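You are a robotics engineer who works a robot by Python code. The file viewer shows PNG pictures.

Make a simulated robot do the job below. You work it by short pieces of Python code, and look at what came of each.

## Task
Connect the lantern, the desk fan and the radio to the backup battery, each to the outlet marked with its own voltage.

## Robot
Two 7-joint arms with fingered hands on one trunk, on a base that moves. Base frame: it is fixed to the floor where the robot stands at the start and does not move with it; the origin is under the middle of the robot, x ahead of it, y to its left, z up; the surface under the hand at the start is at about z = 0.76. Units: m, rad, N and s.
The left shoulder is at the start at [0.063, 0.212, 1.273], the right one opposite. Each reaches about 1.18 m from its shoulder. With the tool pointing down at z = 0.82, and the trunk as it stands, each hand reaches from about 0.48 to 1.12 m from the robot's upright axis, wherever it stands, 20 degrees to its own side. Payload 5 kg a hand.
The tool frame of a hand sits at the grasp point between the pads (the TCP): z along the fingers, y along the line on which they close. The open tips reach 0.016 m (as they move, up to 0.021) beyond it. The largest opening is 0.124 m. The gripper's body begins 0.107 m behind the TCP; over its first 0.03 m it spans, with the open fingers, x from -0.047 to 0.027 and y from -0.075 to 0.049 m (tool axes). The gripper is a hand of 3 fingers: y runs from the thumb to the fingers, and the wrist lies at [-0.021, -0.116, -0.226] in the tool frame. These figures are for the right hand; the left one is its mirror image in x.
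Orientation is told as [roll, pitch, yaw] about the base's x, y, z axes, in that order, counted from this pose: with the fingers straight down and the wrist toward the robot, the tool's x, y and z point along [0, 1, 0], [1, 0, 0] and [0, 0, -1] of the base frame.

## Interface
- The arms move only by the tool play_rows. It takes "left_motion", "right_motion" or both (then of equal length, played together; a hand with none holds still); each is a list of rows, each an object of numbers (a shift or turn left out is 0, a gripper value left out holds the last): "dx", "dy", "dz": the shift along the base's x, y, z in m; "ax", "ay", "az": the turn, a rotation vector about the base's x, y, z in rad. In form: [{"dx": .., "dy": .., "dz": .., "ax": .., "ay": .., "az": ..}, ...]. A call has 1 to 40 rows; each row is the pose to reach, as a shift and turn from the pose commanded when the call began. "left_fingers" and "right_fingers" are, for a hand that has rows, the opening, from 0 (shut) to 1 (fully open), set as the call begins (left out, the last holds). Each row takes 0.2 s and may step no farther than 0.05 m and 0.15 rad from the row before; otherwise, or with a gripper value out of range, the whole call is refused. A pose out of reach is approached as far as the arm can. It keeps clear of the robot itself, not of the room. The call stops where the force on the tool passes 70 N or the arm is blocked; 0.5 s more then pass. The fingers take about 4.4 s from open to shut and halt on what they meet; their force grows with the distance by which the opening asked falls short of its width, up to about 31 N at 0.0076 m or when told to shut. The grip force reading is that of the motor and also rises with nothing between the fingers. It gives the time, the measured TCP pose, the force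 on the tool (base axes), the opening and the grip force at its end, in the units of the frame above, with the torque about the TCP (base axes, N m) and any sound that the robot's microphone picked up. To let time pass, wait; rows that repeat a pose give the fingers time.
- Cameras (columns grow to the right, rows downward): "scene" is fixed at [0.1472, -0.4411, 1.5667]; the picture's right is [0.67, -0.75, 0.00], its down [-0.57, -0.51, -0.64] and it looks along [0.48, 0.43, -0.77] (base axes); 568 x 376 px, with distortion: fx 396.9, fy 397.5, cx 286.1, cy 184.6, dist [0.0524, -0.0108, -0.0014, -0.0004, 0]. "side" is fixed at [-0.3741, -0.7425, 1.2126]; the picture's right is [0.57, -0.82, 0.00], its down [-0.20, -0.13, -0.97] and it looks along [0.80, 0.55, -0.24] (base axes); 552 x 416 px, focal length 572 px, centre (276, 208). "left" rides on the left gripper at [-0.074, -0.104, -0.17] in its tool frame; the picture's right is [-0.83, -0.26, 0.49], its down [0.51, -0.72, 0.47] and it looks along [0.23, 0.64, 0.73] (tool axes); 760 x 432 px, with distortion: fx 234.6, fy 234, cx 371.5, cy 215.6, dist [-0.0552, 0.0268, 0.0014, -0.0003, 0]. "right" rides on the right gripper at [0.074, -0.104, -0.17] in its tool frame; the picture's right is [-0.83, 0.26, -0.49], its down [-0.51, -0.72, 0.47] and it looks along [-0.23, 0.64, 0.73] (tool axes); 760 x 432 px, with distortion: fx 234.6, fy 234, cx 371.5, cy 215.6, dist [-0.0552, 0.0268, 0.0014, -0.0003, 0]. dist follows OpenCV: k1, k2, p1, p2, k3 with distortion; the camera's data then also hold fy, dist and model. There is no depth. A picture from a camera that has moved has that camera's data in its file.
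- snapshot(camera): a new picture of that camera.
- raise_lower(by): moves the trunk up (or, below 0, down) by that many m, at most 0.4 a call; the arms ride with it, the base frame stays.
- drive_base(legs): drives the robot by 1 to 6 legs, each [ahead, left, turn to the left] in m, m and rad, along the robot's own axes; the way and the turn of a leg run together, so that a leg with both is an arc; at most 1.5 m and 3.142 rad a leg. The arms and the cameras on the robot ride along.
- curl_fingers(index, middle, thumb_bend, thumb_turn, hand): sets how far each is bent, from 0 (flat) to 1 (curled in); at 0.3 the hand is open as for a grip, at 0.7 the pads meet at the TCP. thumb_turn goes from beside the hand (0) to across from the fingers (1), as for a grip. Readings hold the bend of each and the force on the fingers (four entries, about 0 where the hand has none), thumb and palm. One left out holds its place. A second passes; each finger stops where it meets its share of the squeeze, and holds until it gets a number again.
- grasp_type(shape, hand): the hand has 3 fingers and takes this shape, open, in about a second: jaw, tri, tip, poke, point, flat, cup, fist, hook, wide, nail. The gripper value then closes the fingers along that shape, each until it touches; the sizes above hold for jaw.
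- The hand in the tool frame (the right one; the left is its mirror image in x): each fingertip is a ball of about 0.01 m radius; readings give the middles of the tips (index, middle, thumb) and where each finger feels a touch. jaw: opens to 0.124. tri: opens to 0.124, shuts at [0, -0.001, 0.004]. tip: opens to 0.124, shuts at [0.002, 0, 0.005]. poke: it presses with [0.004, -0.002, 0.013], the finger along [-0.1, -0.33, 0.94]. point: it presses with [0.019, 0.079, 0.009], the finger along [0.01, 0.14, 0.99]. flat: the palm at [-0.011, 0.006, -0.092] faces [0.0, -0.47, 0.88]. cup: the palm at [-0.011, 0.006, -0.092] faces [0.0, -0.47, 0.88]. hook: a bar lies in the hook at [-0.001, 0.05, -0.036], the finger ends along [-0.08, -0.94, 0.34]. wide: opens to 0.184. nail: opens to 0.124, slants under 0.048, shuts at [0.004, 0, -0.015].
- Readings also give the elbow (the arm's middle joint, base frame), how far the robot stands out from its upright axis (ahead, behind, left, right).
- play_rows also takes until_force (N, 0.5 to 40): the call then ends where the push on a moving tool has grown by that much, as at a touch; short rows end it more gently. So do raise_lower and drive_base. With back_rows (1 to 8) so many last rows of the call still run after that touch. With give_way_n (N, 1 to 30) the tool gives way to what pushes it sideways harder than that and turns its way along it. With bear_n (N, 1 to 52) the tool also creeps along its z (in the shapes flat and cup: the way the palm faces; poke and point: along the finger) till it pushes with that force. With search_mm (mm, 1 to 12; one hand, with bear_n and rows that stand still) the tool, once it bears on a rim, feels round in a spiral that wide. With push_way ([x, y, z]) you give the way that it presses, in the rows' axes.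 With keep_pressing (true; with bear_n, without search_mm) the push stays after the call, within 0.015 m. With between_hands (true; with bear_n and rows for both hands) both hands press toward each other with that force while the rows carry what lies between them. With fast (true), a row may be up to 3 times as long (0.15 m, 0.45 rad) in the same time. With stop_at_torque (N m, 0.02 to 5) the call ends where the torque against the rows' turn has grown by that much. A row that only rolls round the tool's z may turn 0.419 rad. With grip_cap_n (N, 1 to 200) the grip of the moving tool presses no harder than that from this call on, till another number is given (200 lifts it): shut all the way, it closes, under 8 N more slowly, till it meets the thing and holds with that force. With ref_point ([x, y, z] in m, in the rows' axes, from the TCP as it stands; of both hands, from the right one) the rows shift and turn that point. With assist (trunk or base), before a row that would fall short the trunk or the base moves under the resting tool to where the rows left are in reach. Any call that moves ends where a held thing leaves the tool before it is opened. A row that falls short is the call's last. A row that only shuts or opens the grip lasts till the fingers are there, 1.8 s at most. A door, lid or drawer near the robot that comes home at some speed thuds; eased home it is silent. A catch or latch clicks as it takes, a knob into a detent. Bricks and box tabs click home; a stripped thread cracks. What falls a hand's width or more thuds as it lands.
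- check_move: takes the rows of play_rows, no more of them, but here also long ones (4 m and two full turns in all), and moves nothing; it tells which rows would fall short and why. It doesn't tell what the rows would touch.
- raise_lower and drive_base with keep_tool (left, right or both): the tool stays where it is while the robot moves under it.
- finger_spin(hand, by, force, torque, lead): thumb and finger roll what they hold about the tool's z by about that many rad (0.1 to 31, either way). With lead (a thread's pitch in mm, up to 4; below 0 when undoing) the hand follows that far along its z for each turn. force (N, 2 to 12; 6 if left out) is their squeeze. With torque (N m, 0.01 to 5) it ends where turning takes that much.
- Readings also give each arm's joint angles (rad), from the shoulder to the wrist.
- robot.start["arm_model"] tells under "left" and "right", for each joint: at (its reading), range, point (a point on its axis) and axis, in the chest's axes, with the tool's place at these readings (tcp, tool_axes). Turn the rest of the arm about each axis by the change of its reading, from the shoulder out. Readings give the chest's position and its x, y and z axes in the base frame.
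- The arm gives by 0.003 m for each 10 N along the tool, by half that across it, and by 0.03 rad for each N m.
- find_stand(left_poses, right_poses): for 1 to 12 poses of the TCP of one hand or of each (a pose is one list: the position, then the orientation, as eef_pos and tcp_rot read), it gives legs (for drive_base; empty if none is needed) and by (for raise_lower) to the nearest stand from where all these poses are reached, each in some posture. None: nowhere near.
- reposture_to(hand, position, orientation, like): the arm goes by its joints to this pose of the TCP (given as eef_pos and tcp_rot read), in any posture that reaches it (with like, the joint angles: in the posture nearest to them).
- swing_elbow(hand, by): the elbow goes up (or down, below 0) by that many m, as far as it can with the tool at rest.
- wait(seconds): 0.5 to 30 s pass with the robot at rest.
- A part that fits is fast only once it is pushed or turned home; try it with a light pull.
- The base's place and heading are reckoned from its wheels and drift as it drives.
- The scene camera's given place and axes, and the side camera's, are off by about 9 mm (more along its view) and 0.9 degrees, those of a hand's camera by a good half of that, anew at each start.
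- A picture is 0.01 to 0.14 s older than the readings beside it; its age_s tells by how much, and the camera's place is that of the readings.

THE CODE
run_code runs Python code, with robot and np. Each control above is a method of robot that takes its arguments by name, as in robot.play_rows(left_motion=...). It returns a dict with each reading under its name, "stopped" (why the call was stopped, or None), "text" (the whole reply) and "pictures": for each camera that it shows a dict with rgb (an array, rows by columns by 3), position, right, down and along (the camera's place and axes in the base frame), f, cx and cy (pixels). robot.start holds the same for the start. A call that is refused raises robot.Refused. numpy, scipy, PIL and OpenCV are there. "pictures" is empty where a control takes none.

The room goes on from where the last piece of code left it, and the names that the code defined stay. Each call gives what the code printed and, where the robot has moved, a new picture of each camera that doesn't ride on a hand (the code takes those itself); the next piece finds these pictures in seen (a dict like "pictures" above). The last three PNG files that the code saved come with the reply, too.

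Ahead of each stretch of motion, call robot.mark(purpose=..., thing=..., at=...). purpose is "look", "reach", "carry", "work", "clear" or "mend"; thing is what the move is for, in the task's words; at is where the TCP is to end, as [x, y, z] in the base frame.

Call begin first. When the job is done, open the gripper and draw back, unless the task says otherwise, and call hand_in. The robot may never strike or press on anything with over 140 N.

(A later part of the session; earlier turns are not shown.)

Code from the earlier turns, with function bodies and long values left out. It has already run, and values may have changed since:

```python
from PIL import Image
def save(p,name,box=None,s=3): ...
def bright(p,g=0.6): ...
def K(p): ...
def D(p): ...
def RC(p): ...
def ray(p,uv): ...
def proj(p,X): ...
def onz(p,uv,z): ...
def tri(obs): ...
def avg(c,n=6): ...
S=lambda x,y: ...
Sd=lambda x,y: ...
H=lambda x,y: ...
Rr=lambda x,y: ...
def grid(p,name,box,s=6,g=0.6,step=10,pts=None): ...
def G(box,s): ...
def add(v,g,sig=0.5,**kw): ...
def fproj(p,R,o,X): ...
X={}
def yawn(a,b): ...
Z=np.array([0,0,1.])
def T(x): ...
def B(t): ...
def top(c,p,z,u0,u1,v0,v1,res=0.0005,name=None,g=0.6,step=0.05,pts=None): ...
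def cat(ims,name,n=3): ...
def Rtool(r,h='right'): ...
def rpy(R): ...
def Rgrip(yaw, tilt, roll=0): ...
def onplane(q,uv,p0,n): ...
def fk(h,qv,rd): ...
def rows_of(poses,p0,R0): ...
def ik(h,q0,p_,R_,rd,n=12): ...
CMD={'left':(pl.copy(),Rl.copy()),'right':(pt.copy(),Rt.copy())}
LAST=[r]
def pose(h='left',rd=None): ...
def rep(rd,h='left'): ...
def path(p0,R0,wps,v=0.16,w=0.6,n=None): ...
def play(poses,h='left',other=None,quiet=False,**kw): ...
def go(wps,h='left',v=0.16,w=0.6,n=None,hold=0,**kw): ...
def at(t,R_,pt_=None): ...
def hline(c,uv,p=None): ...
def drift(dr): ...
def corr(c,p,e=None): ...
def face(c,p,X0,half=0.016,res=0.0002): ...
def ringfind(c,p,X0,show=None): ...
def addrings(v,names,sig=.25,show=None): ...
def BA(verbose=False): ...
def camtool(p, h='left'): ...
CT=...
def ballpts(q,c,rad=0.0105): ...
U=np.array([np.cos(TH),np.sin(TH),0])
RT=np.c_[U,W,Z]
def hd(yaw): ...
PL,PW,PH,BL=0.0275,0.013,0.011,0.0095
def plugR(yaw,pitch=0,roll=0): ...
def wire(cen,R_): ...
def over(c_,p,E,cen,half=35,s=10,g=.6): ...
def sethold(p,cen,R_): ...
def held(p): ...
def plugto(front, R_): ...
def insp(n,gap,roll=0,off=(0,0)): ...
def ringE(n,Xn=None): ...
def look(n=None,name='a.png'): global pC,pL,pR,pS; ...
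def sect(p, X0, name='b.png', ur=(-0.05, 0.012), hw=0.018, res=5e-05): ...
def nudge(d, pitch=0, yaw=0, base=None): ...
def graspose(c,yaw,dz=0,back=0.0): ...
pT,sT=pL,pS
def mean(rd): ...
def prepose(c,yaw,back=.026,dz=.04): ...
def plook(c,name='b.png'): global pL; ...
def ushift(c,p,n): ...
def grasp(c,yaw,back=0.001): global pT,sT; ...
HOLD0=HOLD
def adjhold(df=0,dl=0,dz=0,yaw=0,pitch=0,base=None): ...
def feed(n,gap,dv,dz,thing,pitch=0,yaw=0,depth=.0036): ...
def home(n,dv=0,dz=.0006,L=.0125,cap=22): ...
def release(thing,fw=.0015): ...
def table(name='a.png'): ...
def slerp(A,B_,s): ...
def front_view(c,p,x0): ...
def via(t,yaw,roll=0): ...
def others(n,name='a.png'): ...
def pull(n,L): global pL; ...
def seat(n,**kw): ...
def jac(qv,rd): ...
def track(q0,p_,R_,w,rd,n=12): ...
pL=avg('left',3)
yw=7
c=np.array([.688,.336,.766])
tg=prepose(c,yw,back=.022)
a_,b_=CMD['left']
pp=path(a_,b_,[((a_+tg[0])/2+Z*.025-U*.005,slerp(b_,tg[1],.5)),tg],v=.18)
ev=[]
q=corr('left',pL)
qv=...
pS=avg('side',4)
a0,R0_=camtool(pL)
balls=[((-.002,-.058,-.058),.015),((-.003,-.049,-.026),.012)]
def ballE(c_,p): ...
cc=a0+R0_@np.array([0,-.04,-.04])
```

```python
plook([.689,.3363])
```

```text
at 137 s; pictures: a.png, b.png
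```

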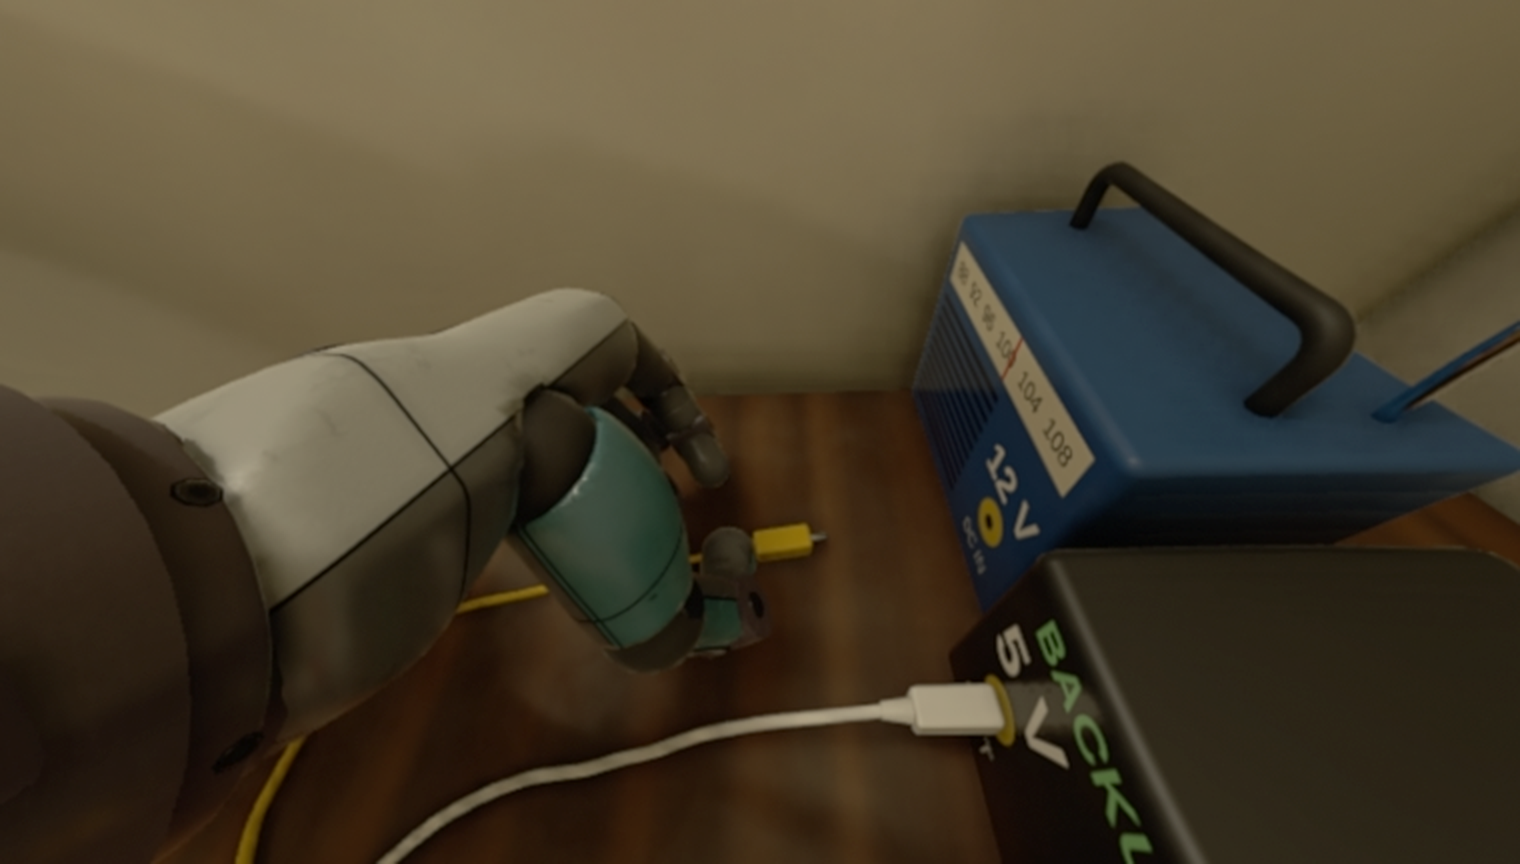

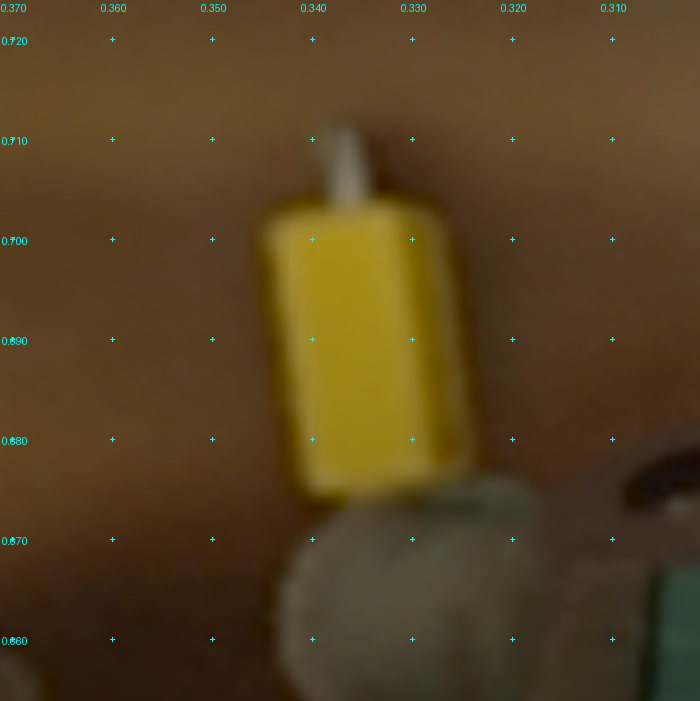

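```python
HOLD=HOLD0
robot.mark(purpose='reach',thing='other yellow cable plug',at=graspose([.6902,.3378],7.5,0,.001)[0].tolist())
grasp([.6902,.3378],7.5,back=.001)
```

```text
t 140.2 stop stopped in row 11 (left hand): the force on the tool changed by as much as was asked; the commanded pose now lies on the row's line, as far along as the tool got | tcp [0.6892 0.3373 0.7555] cmd-meas [-0.0003  0.0019 -0.003 ] rot [0.39 0.1  0.28]
  pinch [0.6857 0.3362 0.7711] tips [-0.0052  0.022  -0.0153] [-0.0026 -0.0222 -0.0158] open 0.0249 grip 0.1 [0.1, 0.1, 0.0, 0.0, 1.5, 0.0]
  F [0.1 0.  1.6] M [-0.05 -0.02 -0.03] elbow [0.198 0.335 1.046] q [1.389, 0.607, -1.339, 1.421, 0.342, -1.534, 2.519]
   left_touch [None, None, [0.0014, -0.0161, -0.0063]]
   left joints allow a turn about the tool's z of [6.283, -2.269]
   stopped in row 11 (left hand) the force on the tool changed by as much as was asked; the commanded pose now lies on the row's line, as far along as the tool got
t 142.6 stop None | tcp [0.6881 0.3389 0.754 ] cmd-meas [ 0.0011 -0.0016  0.0015] rot [0. 0. 0.]
  pinch [0.685  0.3362 0.7698] tips [-0.0056  0.0127 -0.0148] [-0.0021 -0.0163 -0.0168] open 0.0083 grip 15.1 [12.5, 0.1, 0.1, 0.1, 13.9, 0.1]
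  F [0.2 0.2 2.1] M [-0.02  0.07 -0.01] elbow [0.196 0.33  1.044] q [1.388, 0.606, -1.337, 1.421, 0.34, -1.534, 2.519]
   left_mean force [0.25, 0.0, 3.86]
   left_touch [[-0.0026, 0.0049, -0.0104], None, [-0.0024, -0.0088, -0.0128]]
   right_mean force [-0.3, 0.22, -0.21]
   left joints allow a turn about the tool's z of [6.283, -2.269]
model centre [0.6863 0.3335 0.7659] ypr [ 7.3  0.  -0.2]
at 143 s; pictures: scene, side, a.png
```

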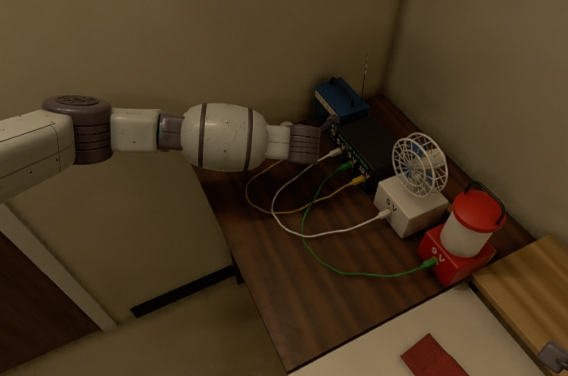

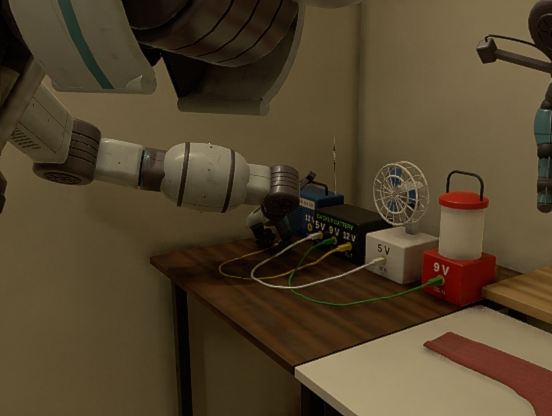

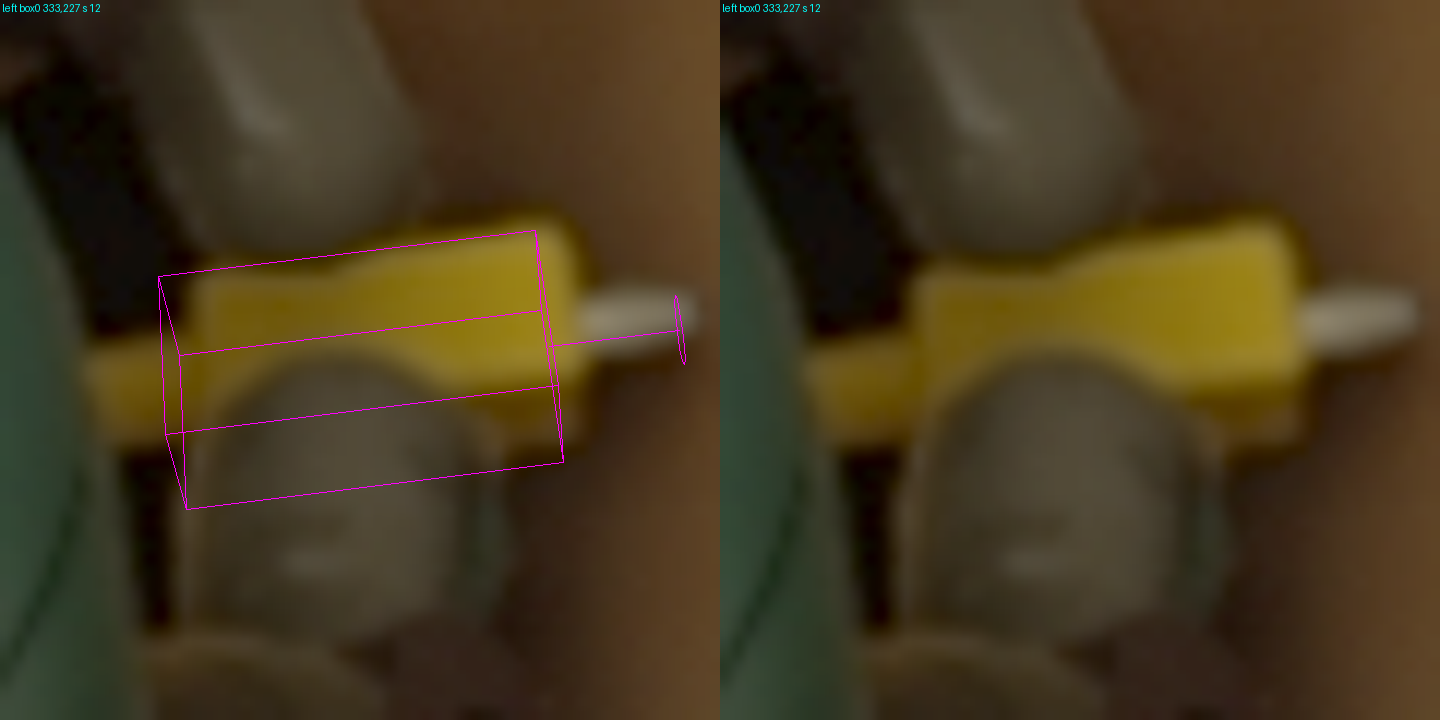

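```python
HOLD=adjhold(df=.0021,dl=.0014,dz=-.0002,base=HOLD0)
cen,R_=held(pT); print(T(cen))
cat([over('left',pT,wire(cen,R_),cen,30,12),over('left',pT,[],cen,90,4)],'a.png',2)
roll=-41
a_,b_=CMD['left']
up=[(a_+Z*h,b_) for h in (.003,.009,.017)]
wp=[via([.70,.334,.80],5,roll*.3),via([.722,.329,.805],1,roll*.85),insp('radio',BL+.0055,roll,off=(.001,.0014))]
ps=up+path(*up[-1],wp,v=.08,w=.45)
q=np.array(LAST[0]['left_joints']) if 'left_joints' in LAST[0] else None
print([k for k in LAST[0].keys()])
```

```text
[0.6882 0.3351 0.7657]
['stopped', 'text', 'time', 'left_eef_pos', 'left_tcp_rot', 'left_force', 'left_mean force', 'left_moment', 'left_opening', 'left_finger_force', 'left_shape', 'left_bend', 'left_finger forces', 'left_fingertips', 'left_touch', 'left_joint angles', 'left_elbow', 'right_eef_pos', 'right_tcp_rot', 'right_force', 'right_mean force', 'right_moment', 'right_opening', 'right_finger_force', 'right_shape', 'right_bend', 'right_finger forces', 'right_fingertips', 'right_joint angles', 'right_elbow', "left joints allow a turn about the tool's z of", 'trunk travel left (down, up)', 'robot x, y, heading', 'stands out', 'chest position', 'chest axes', 'pictures']
at 143 s; pictures: a.png
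```

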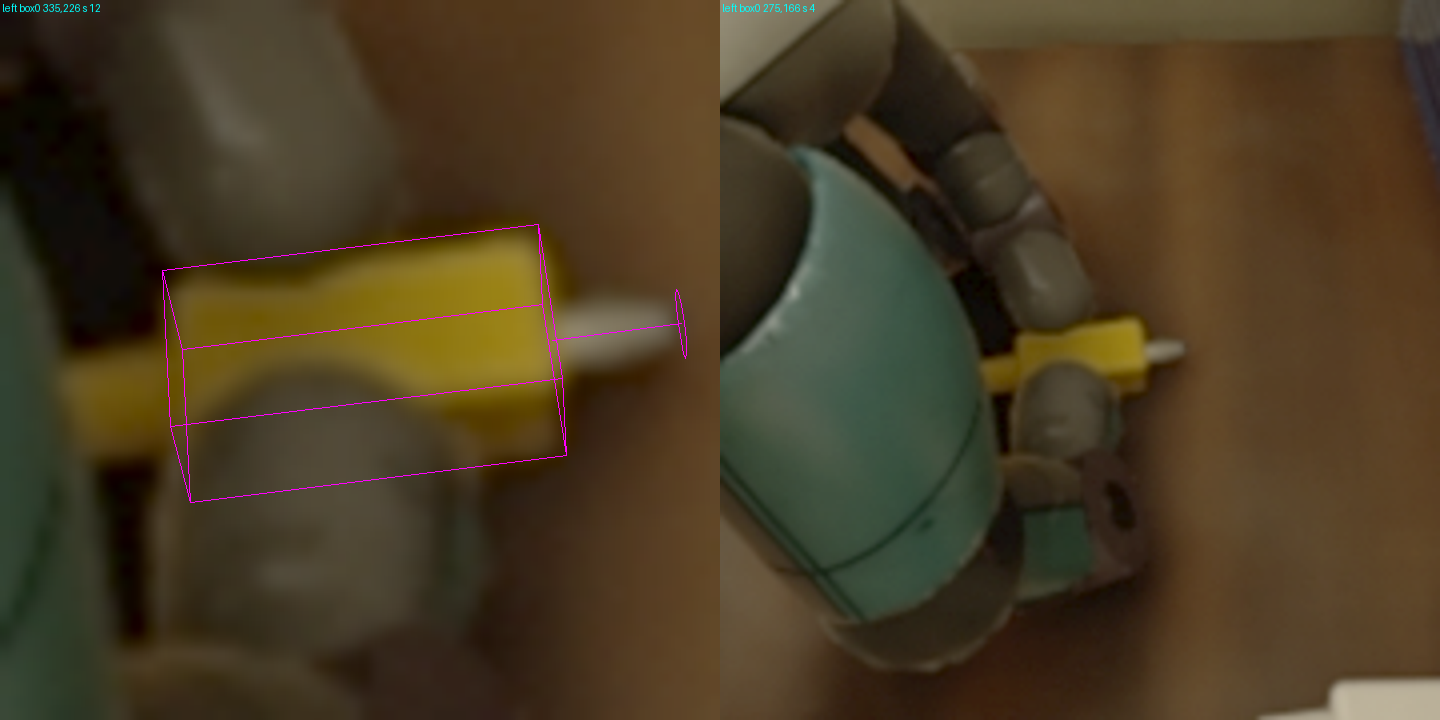

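```python
HOLD=adjhold(df=.0022,dl=.0012,dz=-.0005,base=HOLD0)
wp=[via([.70,.334,.80],5,roll*.3),via([.722,.329,.805],1,roll*.85),insp('radio',BL+.0055,roll,off=(.001,.0014))]
ps=up+path(*up[-1],wp,v=.08,w=.45)
qv=np.array(LAST[0]['left_joint angles'])
for a,b in ps+[insp('radio',0,roll),insp('radio',-.01,roll)]:
    qv=track(qv,a,b,[1]*7,LAST[0],n=3)
    o=fk('left',qv,LAST[0])
    print('tcp',T(a).round(3),'cam',T(a+b@np.array([-.074,-.104,-.17])).round(3),'wrist',T(a+b@np.array([.021,-.116,-.226])).round(3),'thumbj',T(a+b@np.array([-.012,-.05,-.03])).round(3),'idx',T(a+b@np.array([0,.06,-.05])).round(3),'q',qv.round(2))
print(o[2])
print({k:T(v).round(4) for k,v in X.items()})
print(robot.check_move(left_motion=rows_of(ps,*CMD['left']))['text'])
```

```text
tcp [0.688 0.339 0.757] cam [0.707 0.237 0.943] wrist [0.605 0.194 0.95 ] thumbj [0.7  0.29 0.79] idx [0.649 0.39  0.801] q [ 1.39  0.61 -1.34  1.42  0.34 -1.53  2.51]
tcp [0.688 0.339 0.763] cam [0.707 0.237 0.949] wrist [0.605 0.194 0.956] thumbj [0.7   0.29  0.796] idx [0.649 0.39  0.807] q [ 1.4   0.61 -1.33  1.43  0.35 -1.54  2.51]
tcp [0.688 0.339 0.771] cam [0.707 0.237 0.957] wrist [0.605 0.194 0.964] thumbj [0.7   0.29  0.804] idx [0.649 0.39  0.815] q [ 1.4   0.62 -1.33  1.44  0.35 -1.55  2.51]
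tcp [0.69  0.338 0.775] cam [0.707 0.243 0.965] wrist [0.605 0.201 0.972] thumbj [0.701 0.29  0.809] idx [0.651 0.391 0.817] q [ 1.4   0.63 -1.31  1.45  0.38 -1.54  2.49]
tcp [0.692 0.336 0.781] cam [0.707 0.251 0.975] wrist [0.605 0.21  0.984] thumbj [0.703 0.291 0.817] idx [0.654 0.392 0.82 ] q [ 1.4   0.64 -1.29  1.46  0.43 -1.51  2.47]
tcp [0.696 0.334 0.786] cam [0.708 0.261 0.985] wrist [0.605 0.222 0.996] thumbj [0.705 0.291 0.826] idx [0.657 0.393 0.821] q [ 1.41  0.65 -1.26  1.46  0.48 -1.48  2.45]
tcp [0.699 0.333 0.79 ] cam [0.709 0.273 0.993] wrist [0.606 0.236 1.006] thumbj [0.708 0.292 0.832] idx [0.661 0.394 0.82 ] q [ 1.4   0.66 -1.23  1.45  0.55 -1.44  2.41]
tcp [0.703 0.331 0.792] cam [0.711 0.287 1.   ] wrist [0.607 0.253 1.015] thumbj [0.711 0.293 0.837] idx [0.666 0.395 0.817] q [ 1.4   0.67 -1.2   1.44  0.62 -1.4   2.37]
tcp [0.706 0.329 0.793] cam [0.713 0.303 1.004] wrist [0.608 0.272 1.021] thumbj [0.713 0.296 0.842] idx [0.67  0.395 0.813] q [ 1.4   0.68 -1.17  1.41  0.71 -1.36  2.32]
tcp [0.71  0.327 0.795] cam [0.716 0.319 1.007] wrist [0.61  0.291 1.026] thumbj [0.717 0.298 0.846] idx [0.675 0.396 0.809] q [ 1.39  0.68 -1.14  1.38  0.79 -1.33  2.27]
tcp [0.715 0.326 0.795] cam [0.72  0.333 1.008] wrist [0.614 0.308 1.029] thumbj [0.721 0.3   0.849] idx [0.681 0.395 0.804] q [ 1.39  0.67 -1.11  1.35  0.87 -1.3   2.22]
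tcp [0.721 0.324 0.796] cam [0.725 0.344 1.007] wrist [0.619 0.322 1.029] thumbj [0.726 0.302 0.85 ] idx [0.687 0.394 0.8  ] q [ 1.39  0.66 -1.09  1.31  0.93 -1.29  2.17]
tcp [0.729 0.323 0.795] cam [0.734 0.353 1.006] wrist [0.628 0.333 1.029] thumbj [0.735 0.303 0.851] idx [0.696 0.393 0.796] q [ 1.4   0.64 -1.07  1.26  0.98 -1.27  2.12]
tcp [0.74  0.322 0.795] cam [0.744 0.36  1.004] wrist [0.638 0.341 1.028] thumbj [0.745 0.305 0.851] idx [0.707 0.393 0.793] q [ 1.4   0.62 -1.06  1.2   1.02 -1.27  2.08]
tcp [0.747 0.322 0.794] cam [0.752 0.365 1.002] wrist [0.646 0.346 1.026] thumbj [0.753 0.305 0.851] idx [0.715 0.393 0.791] q [ 1.41  0.6  -1.05  1.16  1.04 -1.26  2.06]
tcp [0.762 0.321 0.793] cam [0.767 0.364 1.001] wrist [0.661 0.345 1.025] thumbj [0.768 0.304 0.85 ] idx [0.73  0.392 0.789] q [ 1.43  0.57 -1.06  1.1   1.04 -1.25  2.04]
tcp [0.772 0.321 0.793] cam [0.777 0.364 1.001] wrist [0.671 0.345 1.025] thumbj [0.778 0.304 0.85 ] idx [0.74  0.392 0.789] q [ 1.44  0.54 -1.06  1.06  1.04 -1.25  2.02]
[[-0.035  -0.1004  1.274 ]
 [-0.0357 -0.0166  1.274 ]
 [ 0.0686  0.0584  1.2098]
 [ 0.3351  0.2062  1.0666]
 [ 0.4762  0.1798  1.0414]
 [ 0.7517  0.0615  1.0244]
 [ 0.7655  0.0572  0.9714]]
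{'b12': array([0.7581, 0.1465, 0.8013]), 'b5': array([0.7576, 0.2567, 0.8014]), 'b9': array([0.7579, 0.2016, 0.8013]), 'bBL': array([0.7603, 0.2857, 0.7637]), 'bBR': array([0.7619, 0.1184, 0.7632]), 'bTL': array([0.76  , 0.2844, 0.8606]), 'bTR': array([0.7602, 0.1188, 0.8606]), 'fBL': array([0.7592, 0.0905, 0.7634]), 'fBR': array([ 0.7601, -0.027 ,  0.7632]), 'fTL': array([0.76  , 0.0913, 0.8449]), 'fTR': array([ 0.7586, -0.0279,  0.8445]), 'fan': array([0.7582, 0.0317, 0.8014]), 'g1t': array([ 0.5771, -0.0469,  0.7661]), 'g2t': array([ 0.475 , -0.0585,  0.7661]), 'hub': array([0.7824, 0.0317, 0.9419]), 'lBL': array([ 0.7487, -0.0693,  0.7634]), 'lBR': array([ 0.7482, -0.1665,  0.7627]), 'lTL': array([ 0.7504, -0.0683,  0.8438]), 'lTR': array([ 0.7497, -0.1652,  0.8437]), 'lan': array([ 0.7459, -0.1177,  0.8013]), 'rBL': array([0.7798, 0.4469, 0.763 ]), 'rTL': array([0.7784, 0.443 , 0.8795]), 'rTR': array([0.7785, 0.2966, 0.882 ]), 'radio': array([0.7775, 0.3269, 0.8014]), 'tBL': array([1.0348, 0.4479, 0.7606]), 'tFL': array([0.3894, 0.448 , 0.7603]), 'tFR': array([ 0.3888, -0.1713,  0.7608]), 'w1t': array([0.6952, 0.1026, 0.766 ]), 'w2t': array([0.672 , 0.0065, 0.766 ]), 'y1t': array([0.7086, 0.3325, 0.7659]), 'y2t': array([0.6863, 0.2351, 0.766 ]), 'Li': array([0.6046, 0.3954, 0.9961]), 'Lm': array([0.5953, 0.4195, 0.9943]), 'Lt': array([0.47  , 0.3493, 0.9977]), 'Ri': array([ 0.7394, -0.1146,  1.032 ]), 'Rm': array([ 0.6801, -0.1555,  1.0855]), 'Rt': array([ 0.6113, -0.1698,  1.0335]), 'i2': array([0.5897, 0.1071, 0.9614]), 't2': array([0.5522, 0.0807, 0.9619]), 'lan2': array([ 0.7679, -0.1177,  0.8013])}
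every row is in reach
left fingertips at the last pose, as now bent (base frame): [[0.817, 0.029, 0.798], [0.786, 0.053, 0.843], [0.81, 0.009, 0.816]]
at 143 s; pictures: scene, side
```

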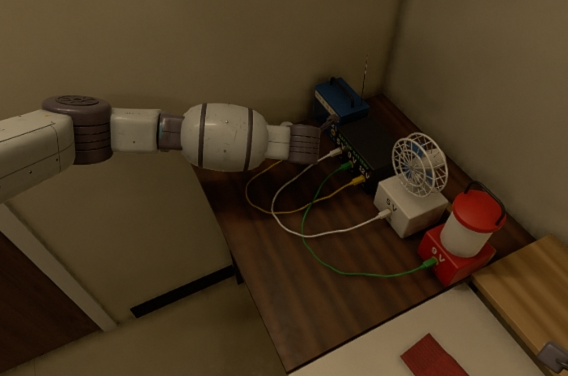

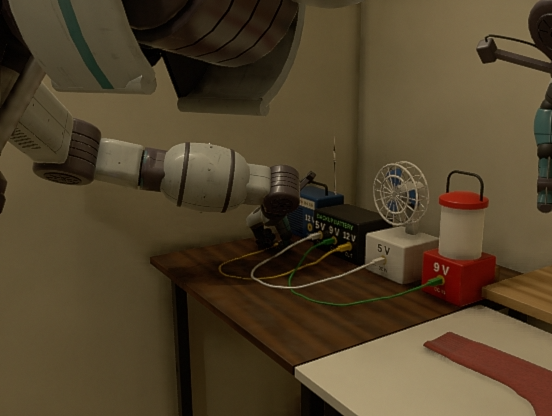

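```python
a,b=ps[-1]
print((RT.T@b).round(2))
low=[]
for pt in [(0.035,0.045,-0.04),(0.02,0.052,-0.04),(0.02,0.03,-0.013),(-.005,.065,-.05),(-.005,.04,-.015),(-.005,.02,-.008),(0.035,.05,-.1)]:
    t=T(a+b@np.array(pt)); print(pt,t.round(3)); low.append(t[2])
if min(low)>0.766:
    robot.mark(purpose='carry',thing='yellow cable plug to the radio',at=a.tolist())
    rd=play(ps,until_force=5)
    look('radio'); sect(pL,X['radio']); others('radio','c.png')
```

```text
[[-0.88 -0.17  0.45]
 [-0.41  0.74 -0.53]
 [-0.25 -0.65 -0.72]]
(0.035, 0.045, -0.04) [0.691 0.362 0.785]
(0.02, 0.052, -0.04) [0.703 0.373 0.784]
(0.02, 0.03, -0.013) [0.719 0.343 0.779]
(-0.005, 0.065, -0.05) [0.718 0.398 0.789]
(-0.005, 0.04, -0.015) [0.738 0.361 0.78 ]
(-0.005, 0.02, -0.008) [0.745 0.343 0.788]
(0.035, 0.05, -0.1) [0.663 0.397 0.825]
t 146.9 stop None | tcp [0.7478 0.3208 0.7918] cmd-meas [-0.0004  0.001   0.0021] rot [-0.31  0.1  -0.13]
  pinch [0.7454 0.328  0.8052] tips [-0.0059  0.0111 -0.0136] [-0.0028 -0.0168 -0.0153] open 0.0072 grip 6.8 [5.9, 0.0, 0.0, 0.0, 6.0, 0.0]
  F [-0.1  0.4 -0.5] M [-0.02  0.02 -0.03] elbow [0.205 0.335 1.06 ] q [1.403, 0.6, -1.047, 1.171, 1.026, -1.262, 2.065]
   left_touch [[-0.0043, 0.0051, -0.0129], None, [-0.0045, -0.008, -0.0152]]
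   left joints allow a turn about the tool's z of [1.222, -1.047]
plug front [0.761  0.3262 0.8015] tip [0.7705 0.3262 0.8015] ypr [  0.4  -0.2 -40.7] socket [0.7775 0.3269 0.8014]
up in picture = [ 0.      0.9865 -0.1636]
ring profile [(18, -1), (17, 0), (16, -1), (15, 0), (14, 1), (13, 1), (12, 2), (11, 2), (10, 2), (9, 4), (8, 8), (7, 14), (6, 18), (5, 21), (4, 23), (3, 23), (2, 25), (1, 24), (0, 22), (-1, 21), (-2, 21), (-3, 21), (-4, 24), (-5, 25), (-6, 25), (-7, 24), (-8, 21), (-9, 17), (-10, 12), (-11, 6), (-12, 1), (-13, -2), (-14, -3), (-15, -2), (-16, 0), (-17, 0)]
at 147 s; pictures: scene, side, a.png, b.png, c.png
```

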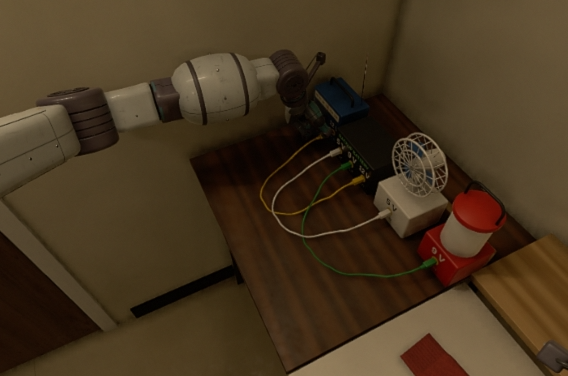

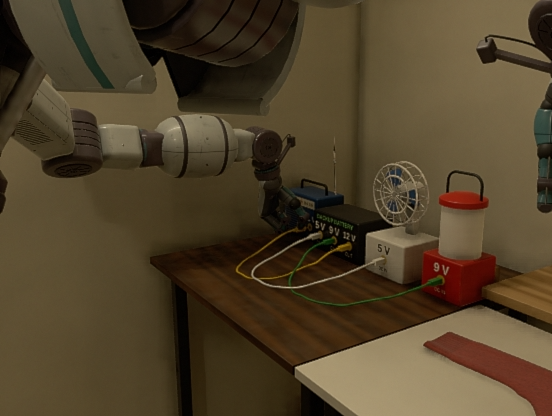

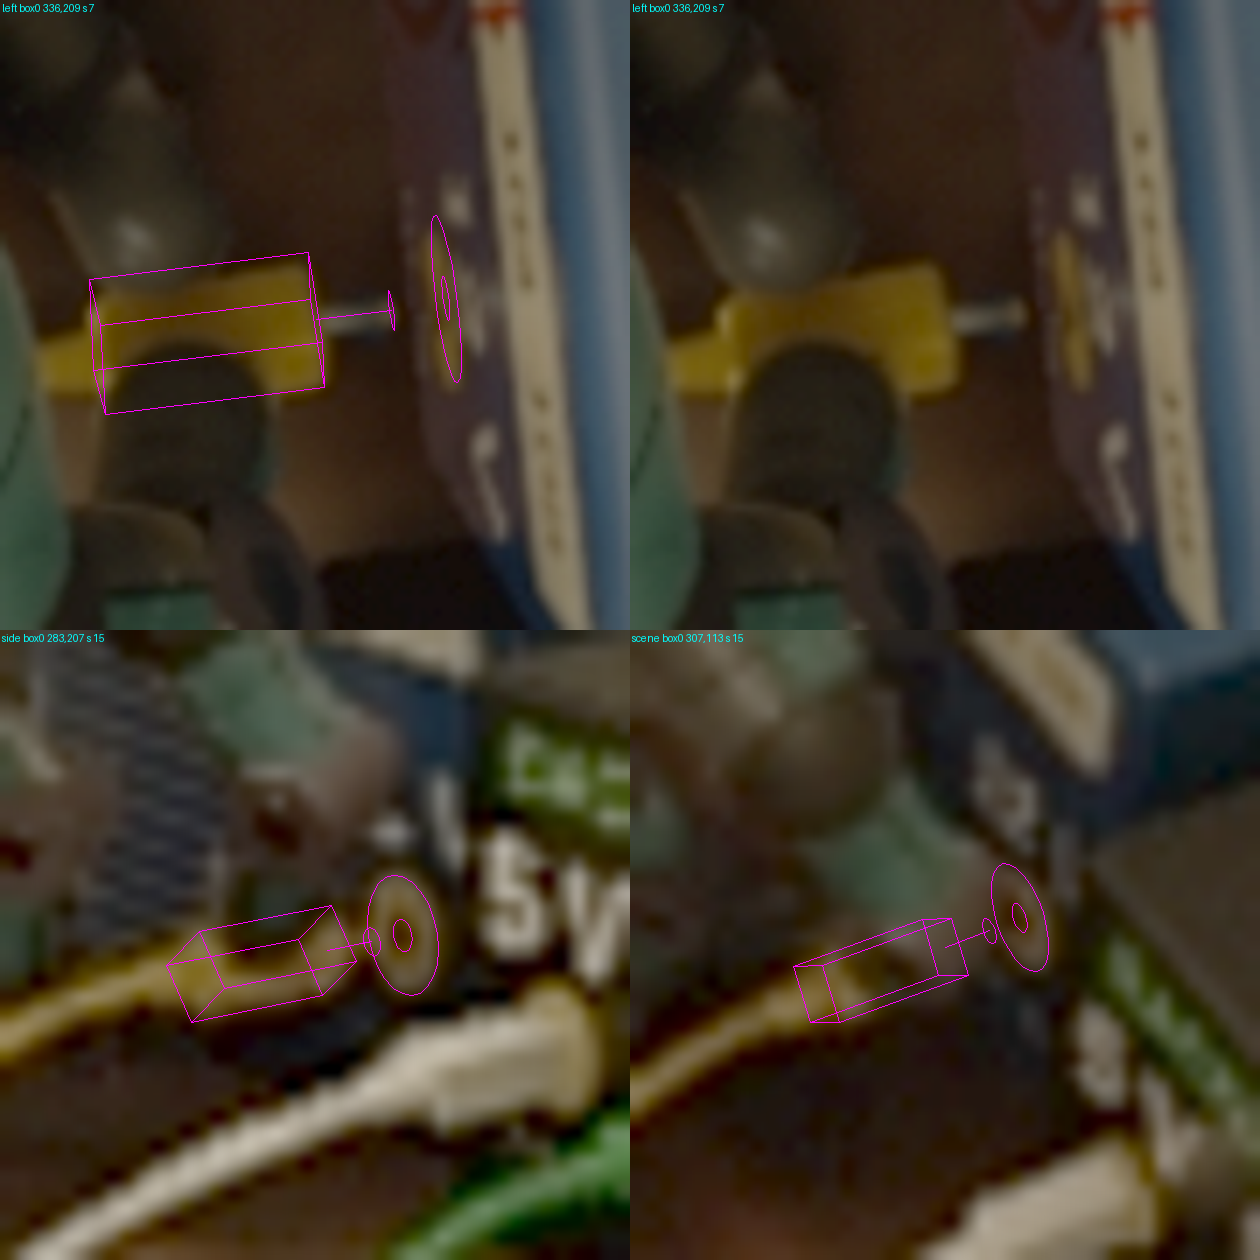

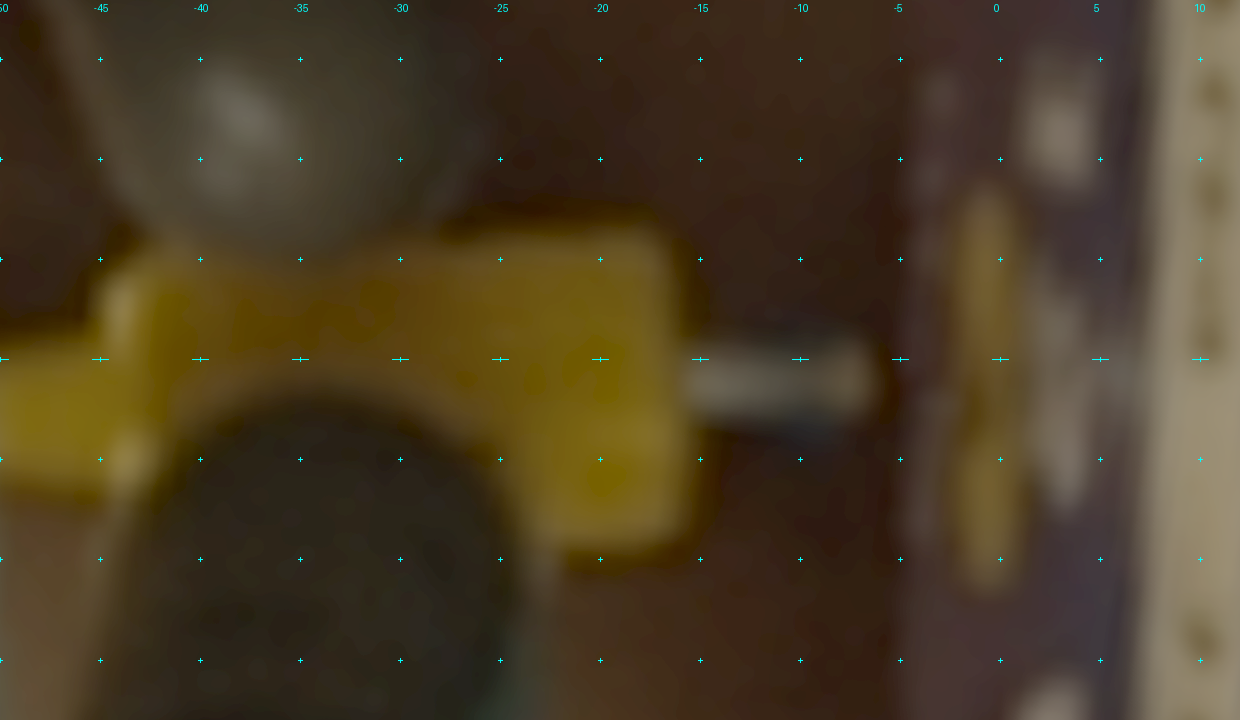

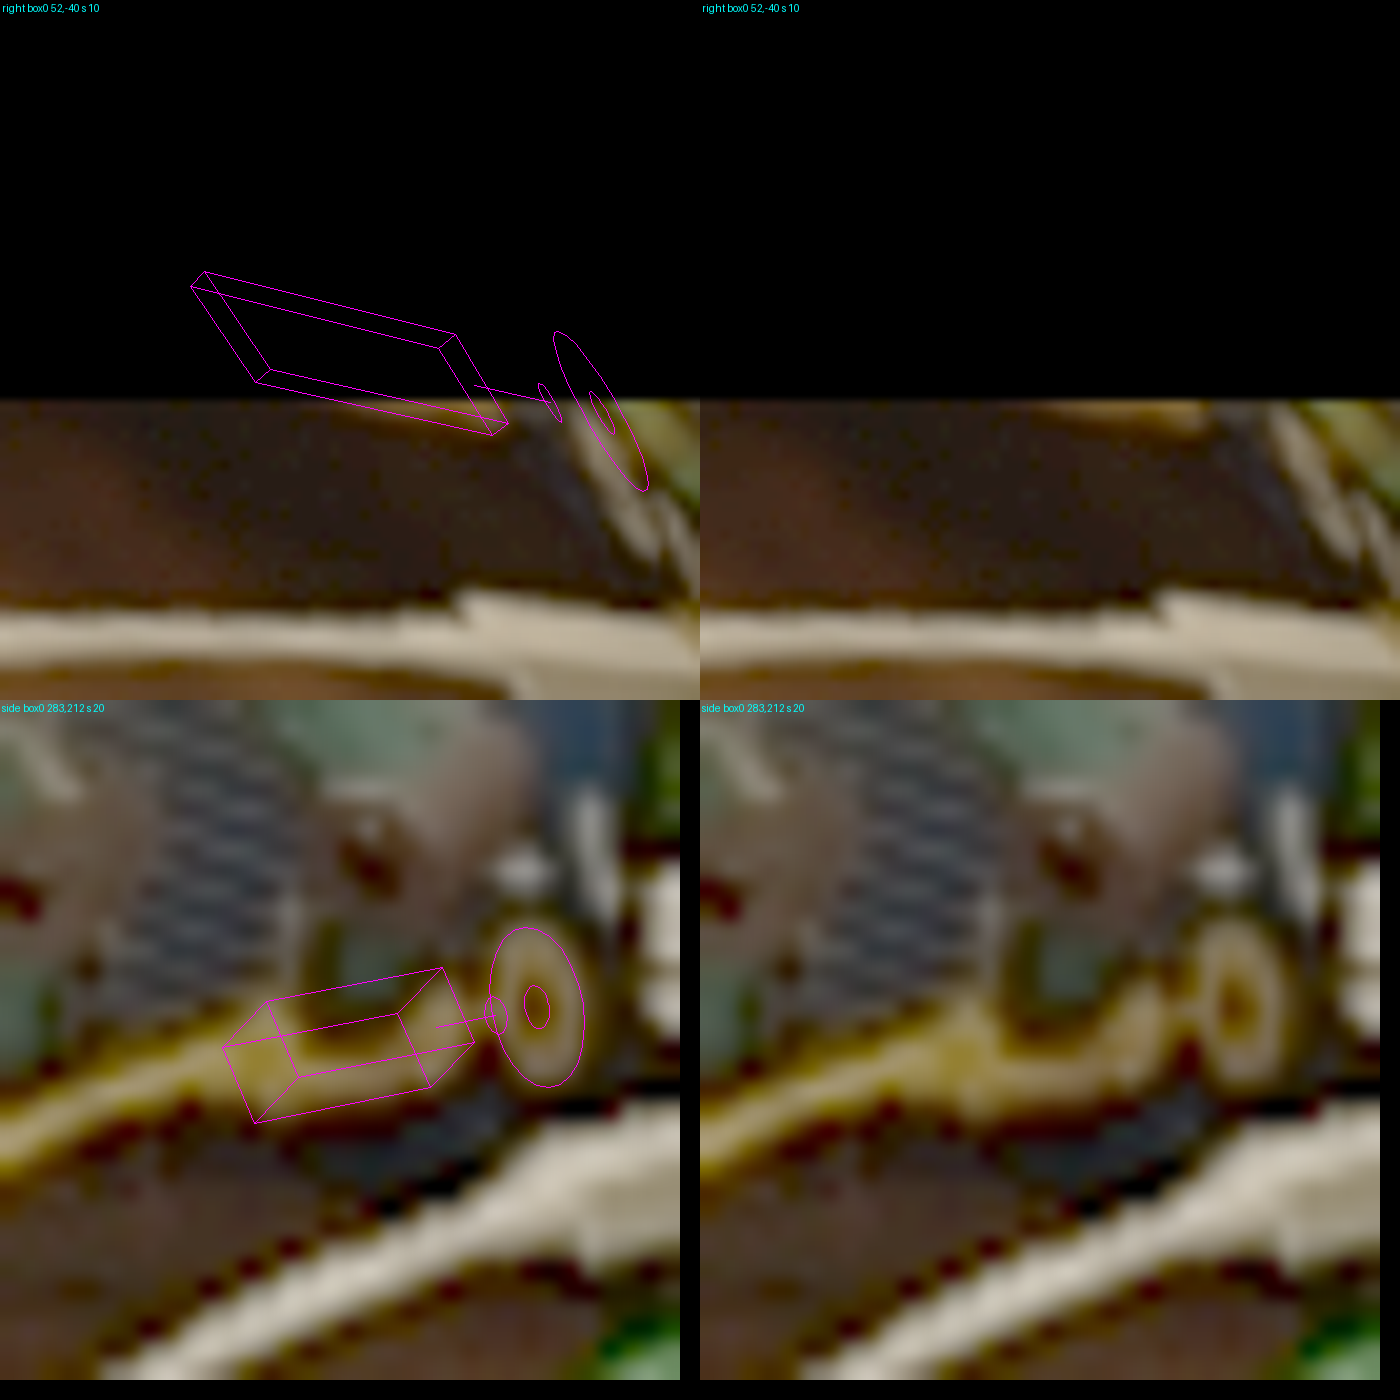

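```python
def avgf(c,n):
    ps_=[robot.snapshot(camera=c)['pictures'][c] for i in range(n)]
    p=dict(ps_[-1]); p['f32']=np.mean([q['rgb'] for q in ps_],0); p['rgb']=p['f32'].round().astype(np.uint8); return p
sS=avgf('side',30); sL=avgf('left',20)
Y=sS['f32']@np.array([.299,.587,.114])
np.set_printoptions(linewidth=220)
print('    ',np.arange(290,315))
for r in range(221,236): print(r,np.array2string(Y[r,290:315].round().astype(int),formatter={'int':lambda x:'%3d'%x}))
q=corr('side',sS); cen,R_=held(sL)
for s in (-PL/2-.01,-PL/2,PL/2,PL/2+.005,PL/2+BL): print(s,proj(q,cen+R_[:,0]*s))
print('ring',proj(q,X['radio']))
g=np.clip(Y[215:242,280:320]/70,0,1)**.7*255
Image.fromarray(g.astype(np.uint8)).resize((1200,810),Image.LANCZOS).save('a.png')
Y2=sL['f32']@np.array([.299,.587,.114]); Y3=pT['rgb']@np.array([.299,.587,.114])
ims=[Image.fromarray((np.clip(y[232:280,335:410]/m,0,1)**.7*255).astype(np.uint8)).resize((1125,720),Image.LANCZOS).convert('RGB') for y,m in((Y3,130),(Y2,70))]
cat(ims,'b.png',1)
save(bright(sL,.6),'c.png',None,2)
```

```text
[290 291 292 293 294 295 296 297 298 299 300 301 302 303 304 305 306 307 308 309 310 311 312 313 314]
221 [  6   7  10  13   9   5   5  14   7   7   7   3   3   9  10  10   5   6  18  23   7   3  26  56  13]
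222 [ 10   9   6   6   7  10  14  29  14  11   8   7   8   9   9   6   5   5   4   7   3   2   9  33   4]
223 [  6   8  12  10   7   4   8  23  11   5   6   7   8   9   9   7   6   5  19  28  18   4   2   6   1]
224 [ 12   6   5   6  11  11  14  18   7   3   8   9   8   7   5  10   6  13  37  38  38  14   2   2   2]
225 [  7   9  10   6   5   5   9  18   5   3   8   9   7   4   3   8   4  13  36  31  35  28   6   3   5]
226 [  6   5   6   8  13  17  22  19   6   3   7   8   6   4  15  25   9  18  33  14  24  36  10   3   5]
227 [ 12  13  11   5  10  27  46  24   6   5   4   3   3  13  37  46  25  30  33   9  16  32  10   3   2]
228 [ 10   6  13  21  32  48  55  44  12   3   4   5   9  30  42  44  22  15  27  18  22  30   9   2   1]
229 [ 19  25  47  62  57  48  48  50  24  15  14  15  24  30  37  33  10   3  15  28  28  28   7   2   3]
230 [ 58  63  65  59  56  46  48  53  52  45  41  37  34  30  40  18   2   1   6  25  26  14   2   2   3]
231 [ 59  40  26  34  34  34  47  39  34  33  28  25  19   9  10   3   1   2   2   5   5   2   1   1   0]
232 [ 18   8   2   6   6   9  22  20  11   7   5   4   2   1   1   2   3   3   1   1   0   0   0   2  26]
233 [  3   1   2   2   3   1   4   3   1   1   1   0   0   2   2   3   4   6   2   5  29  35  44  54  89]
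234 [  5   2   2   3   3   2   2   1   1   2   1   1   1   2   2   2   3   2  10  44  95 109 127 129 122]
235 [  5   2   3   3   3   3   3   1   1   1   2   2   1   1   1   1   0   4  44 100 130 134 130 118 105]
-0.02375 [292.286  230.2761]
-0.01375 [295.5227 229.6308]
0.01375 [304.3046 227.88  ]
0.01875 [305.8828 227.5654]
0.02325 [307.2985 227.2832]
ring [309.3498 226.8618]
at 147 s; pictures: a.png, b.png, c.png
```

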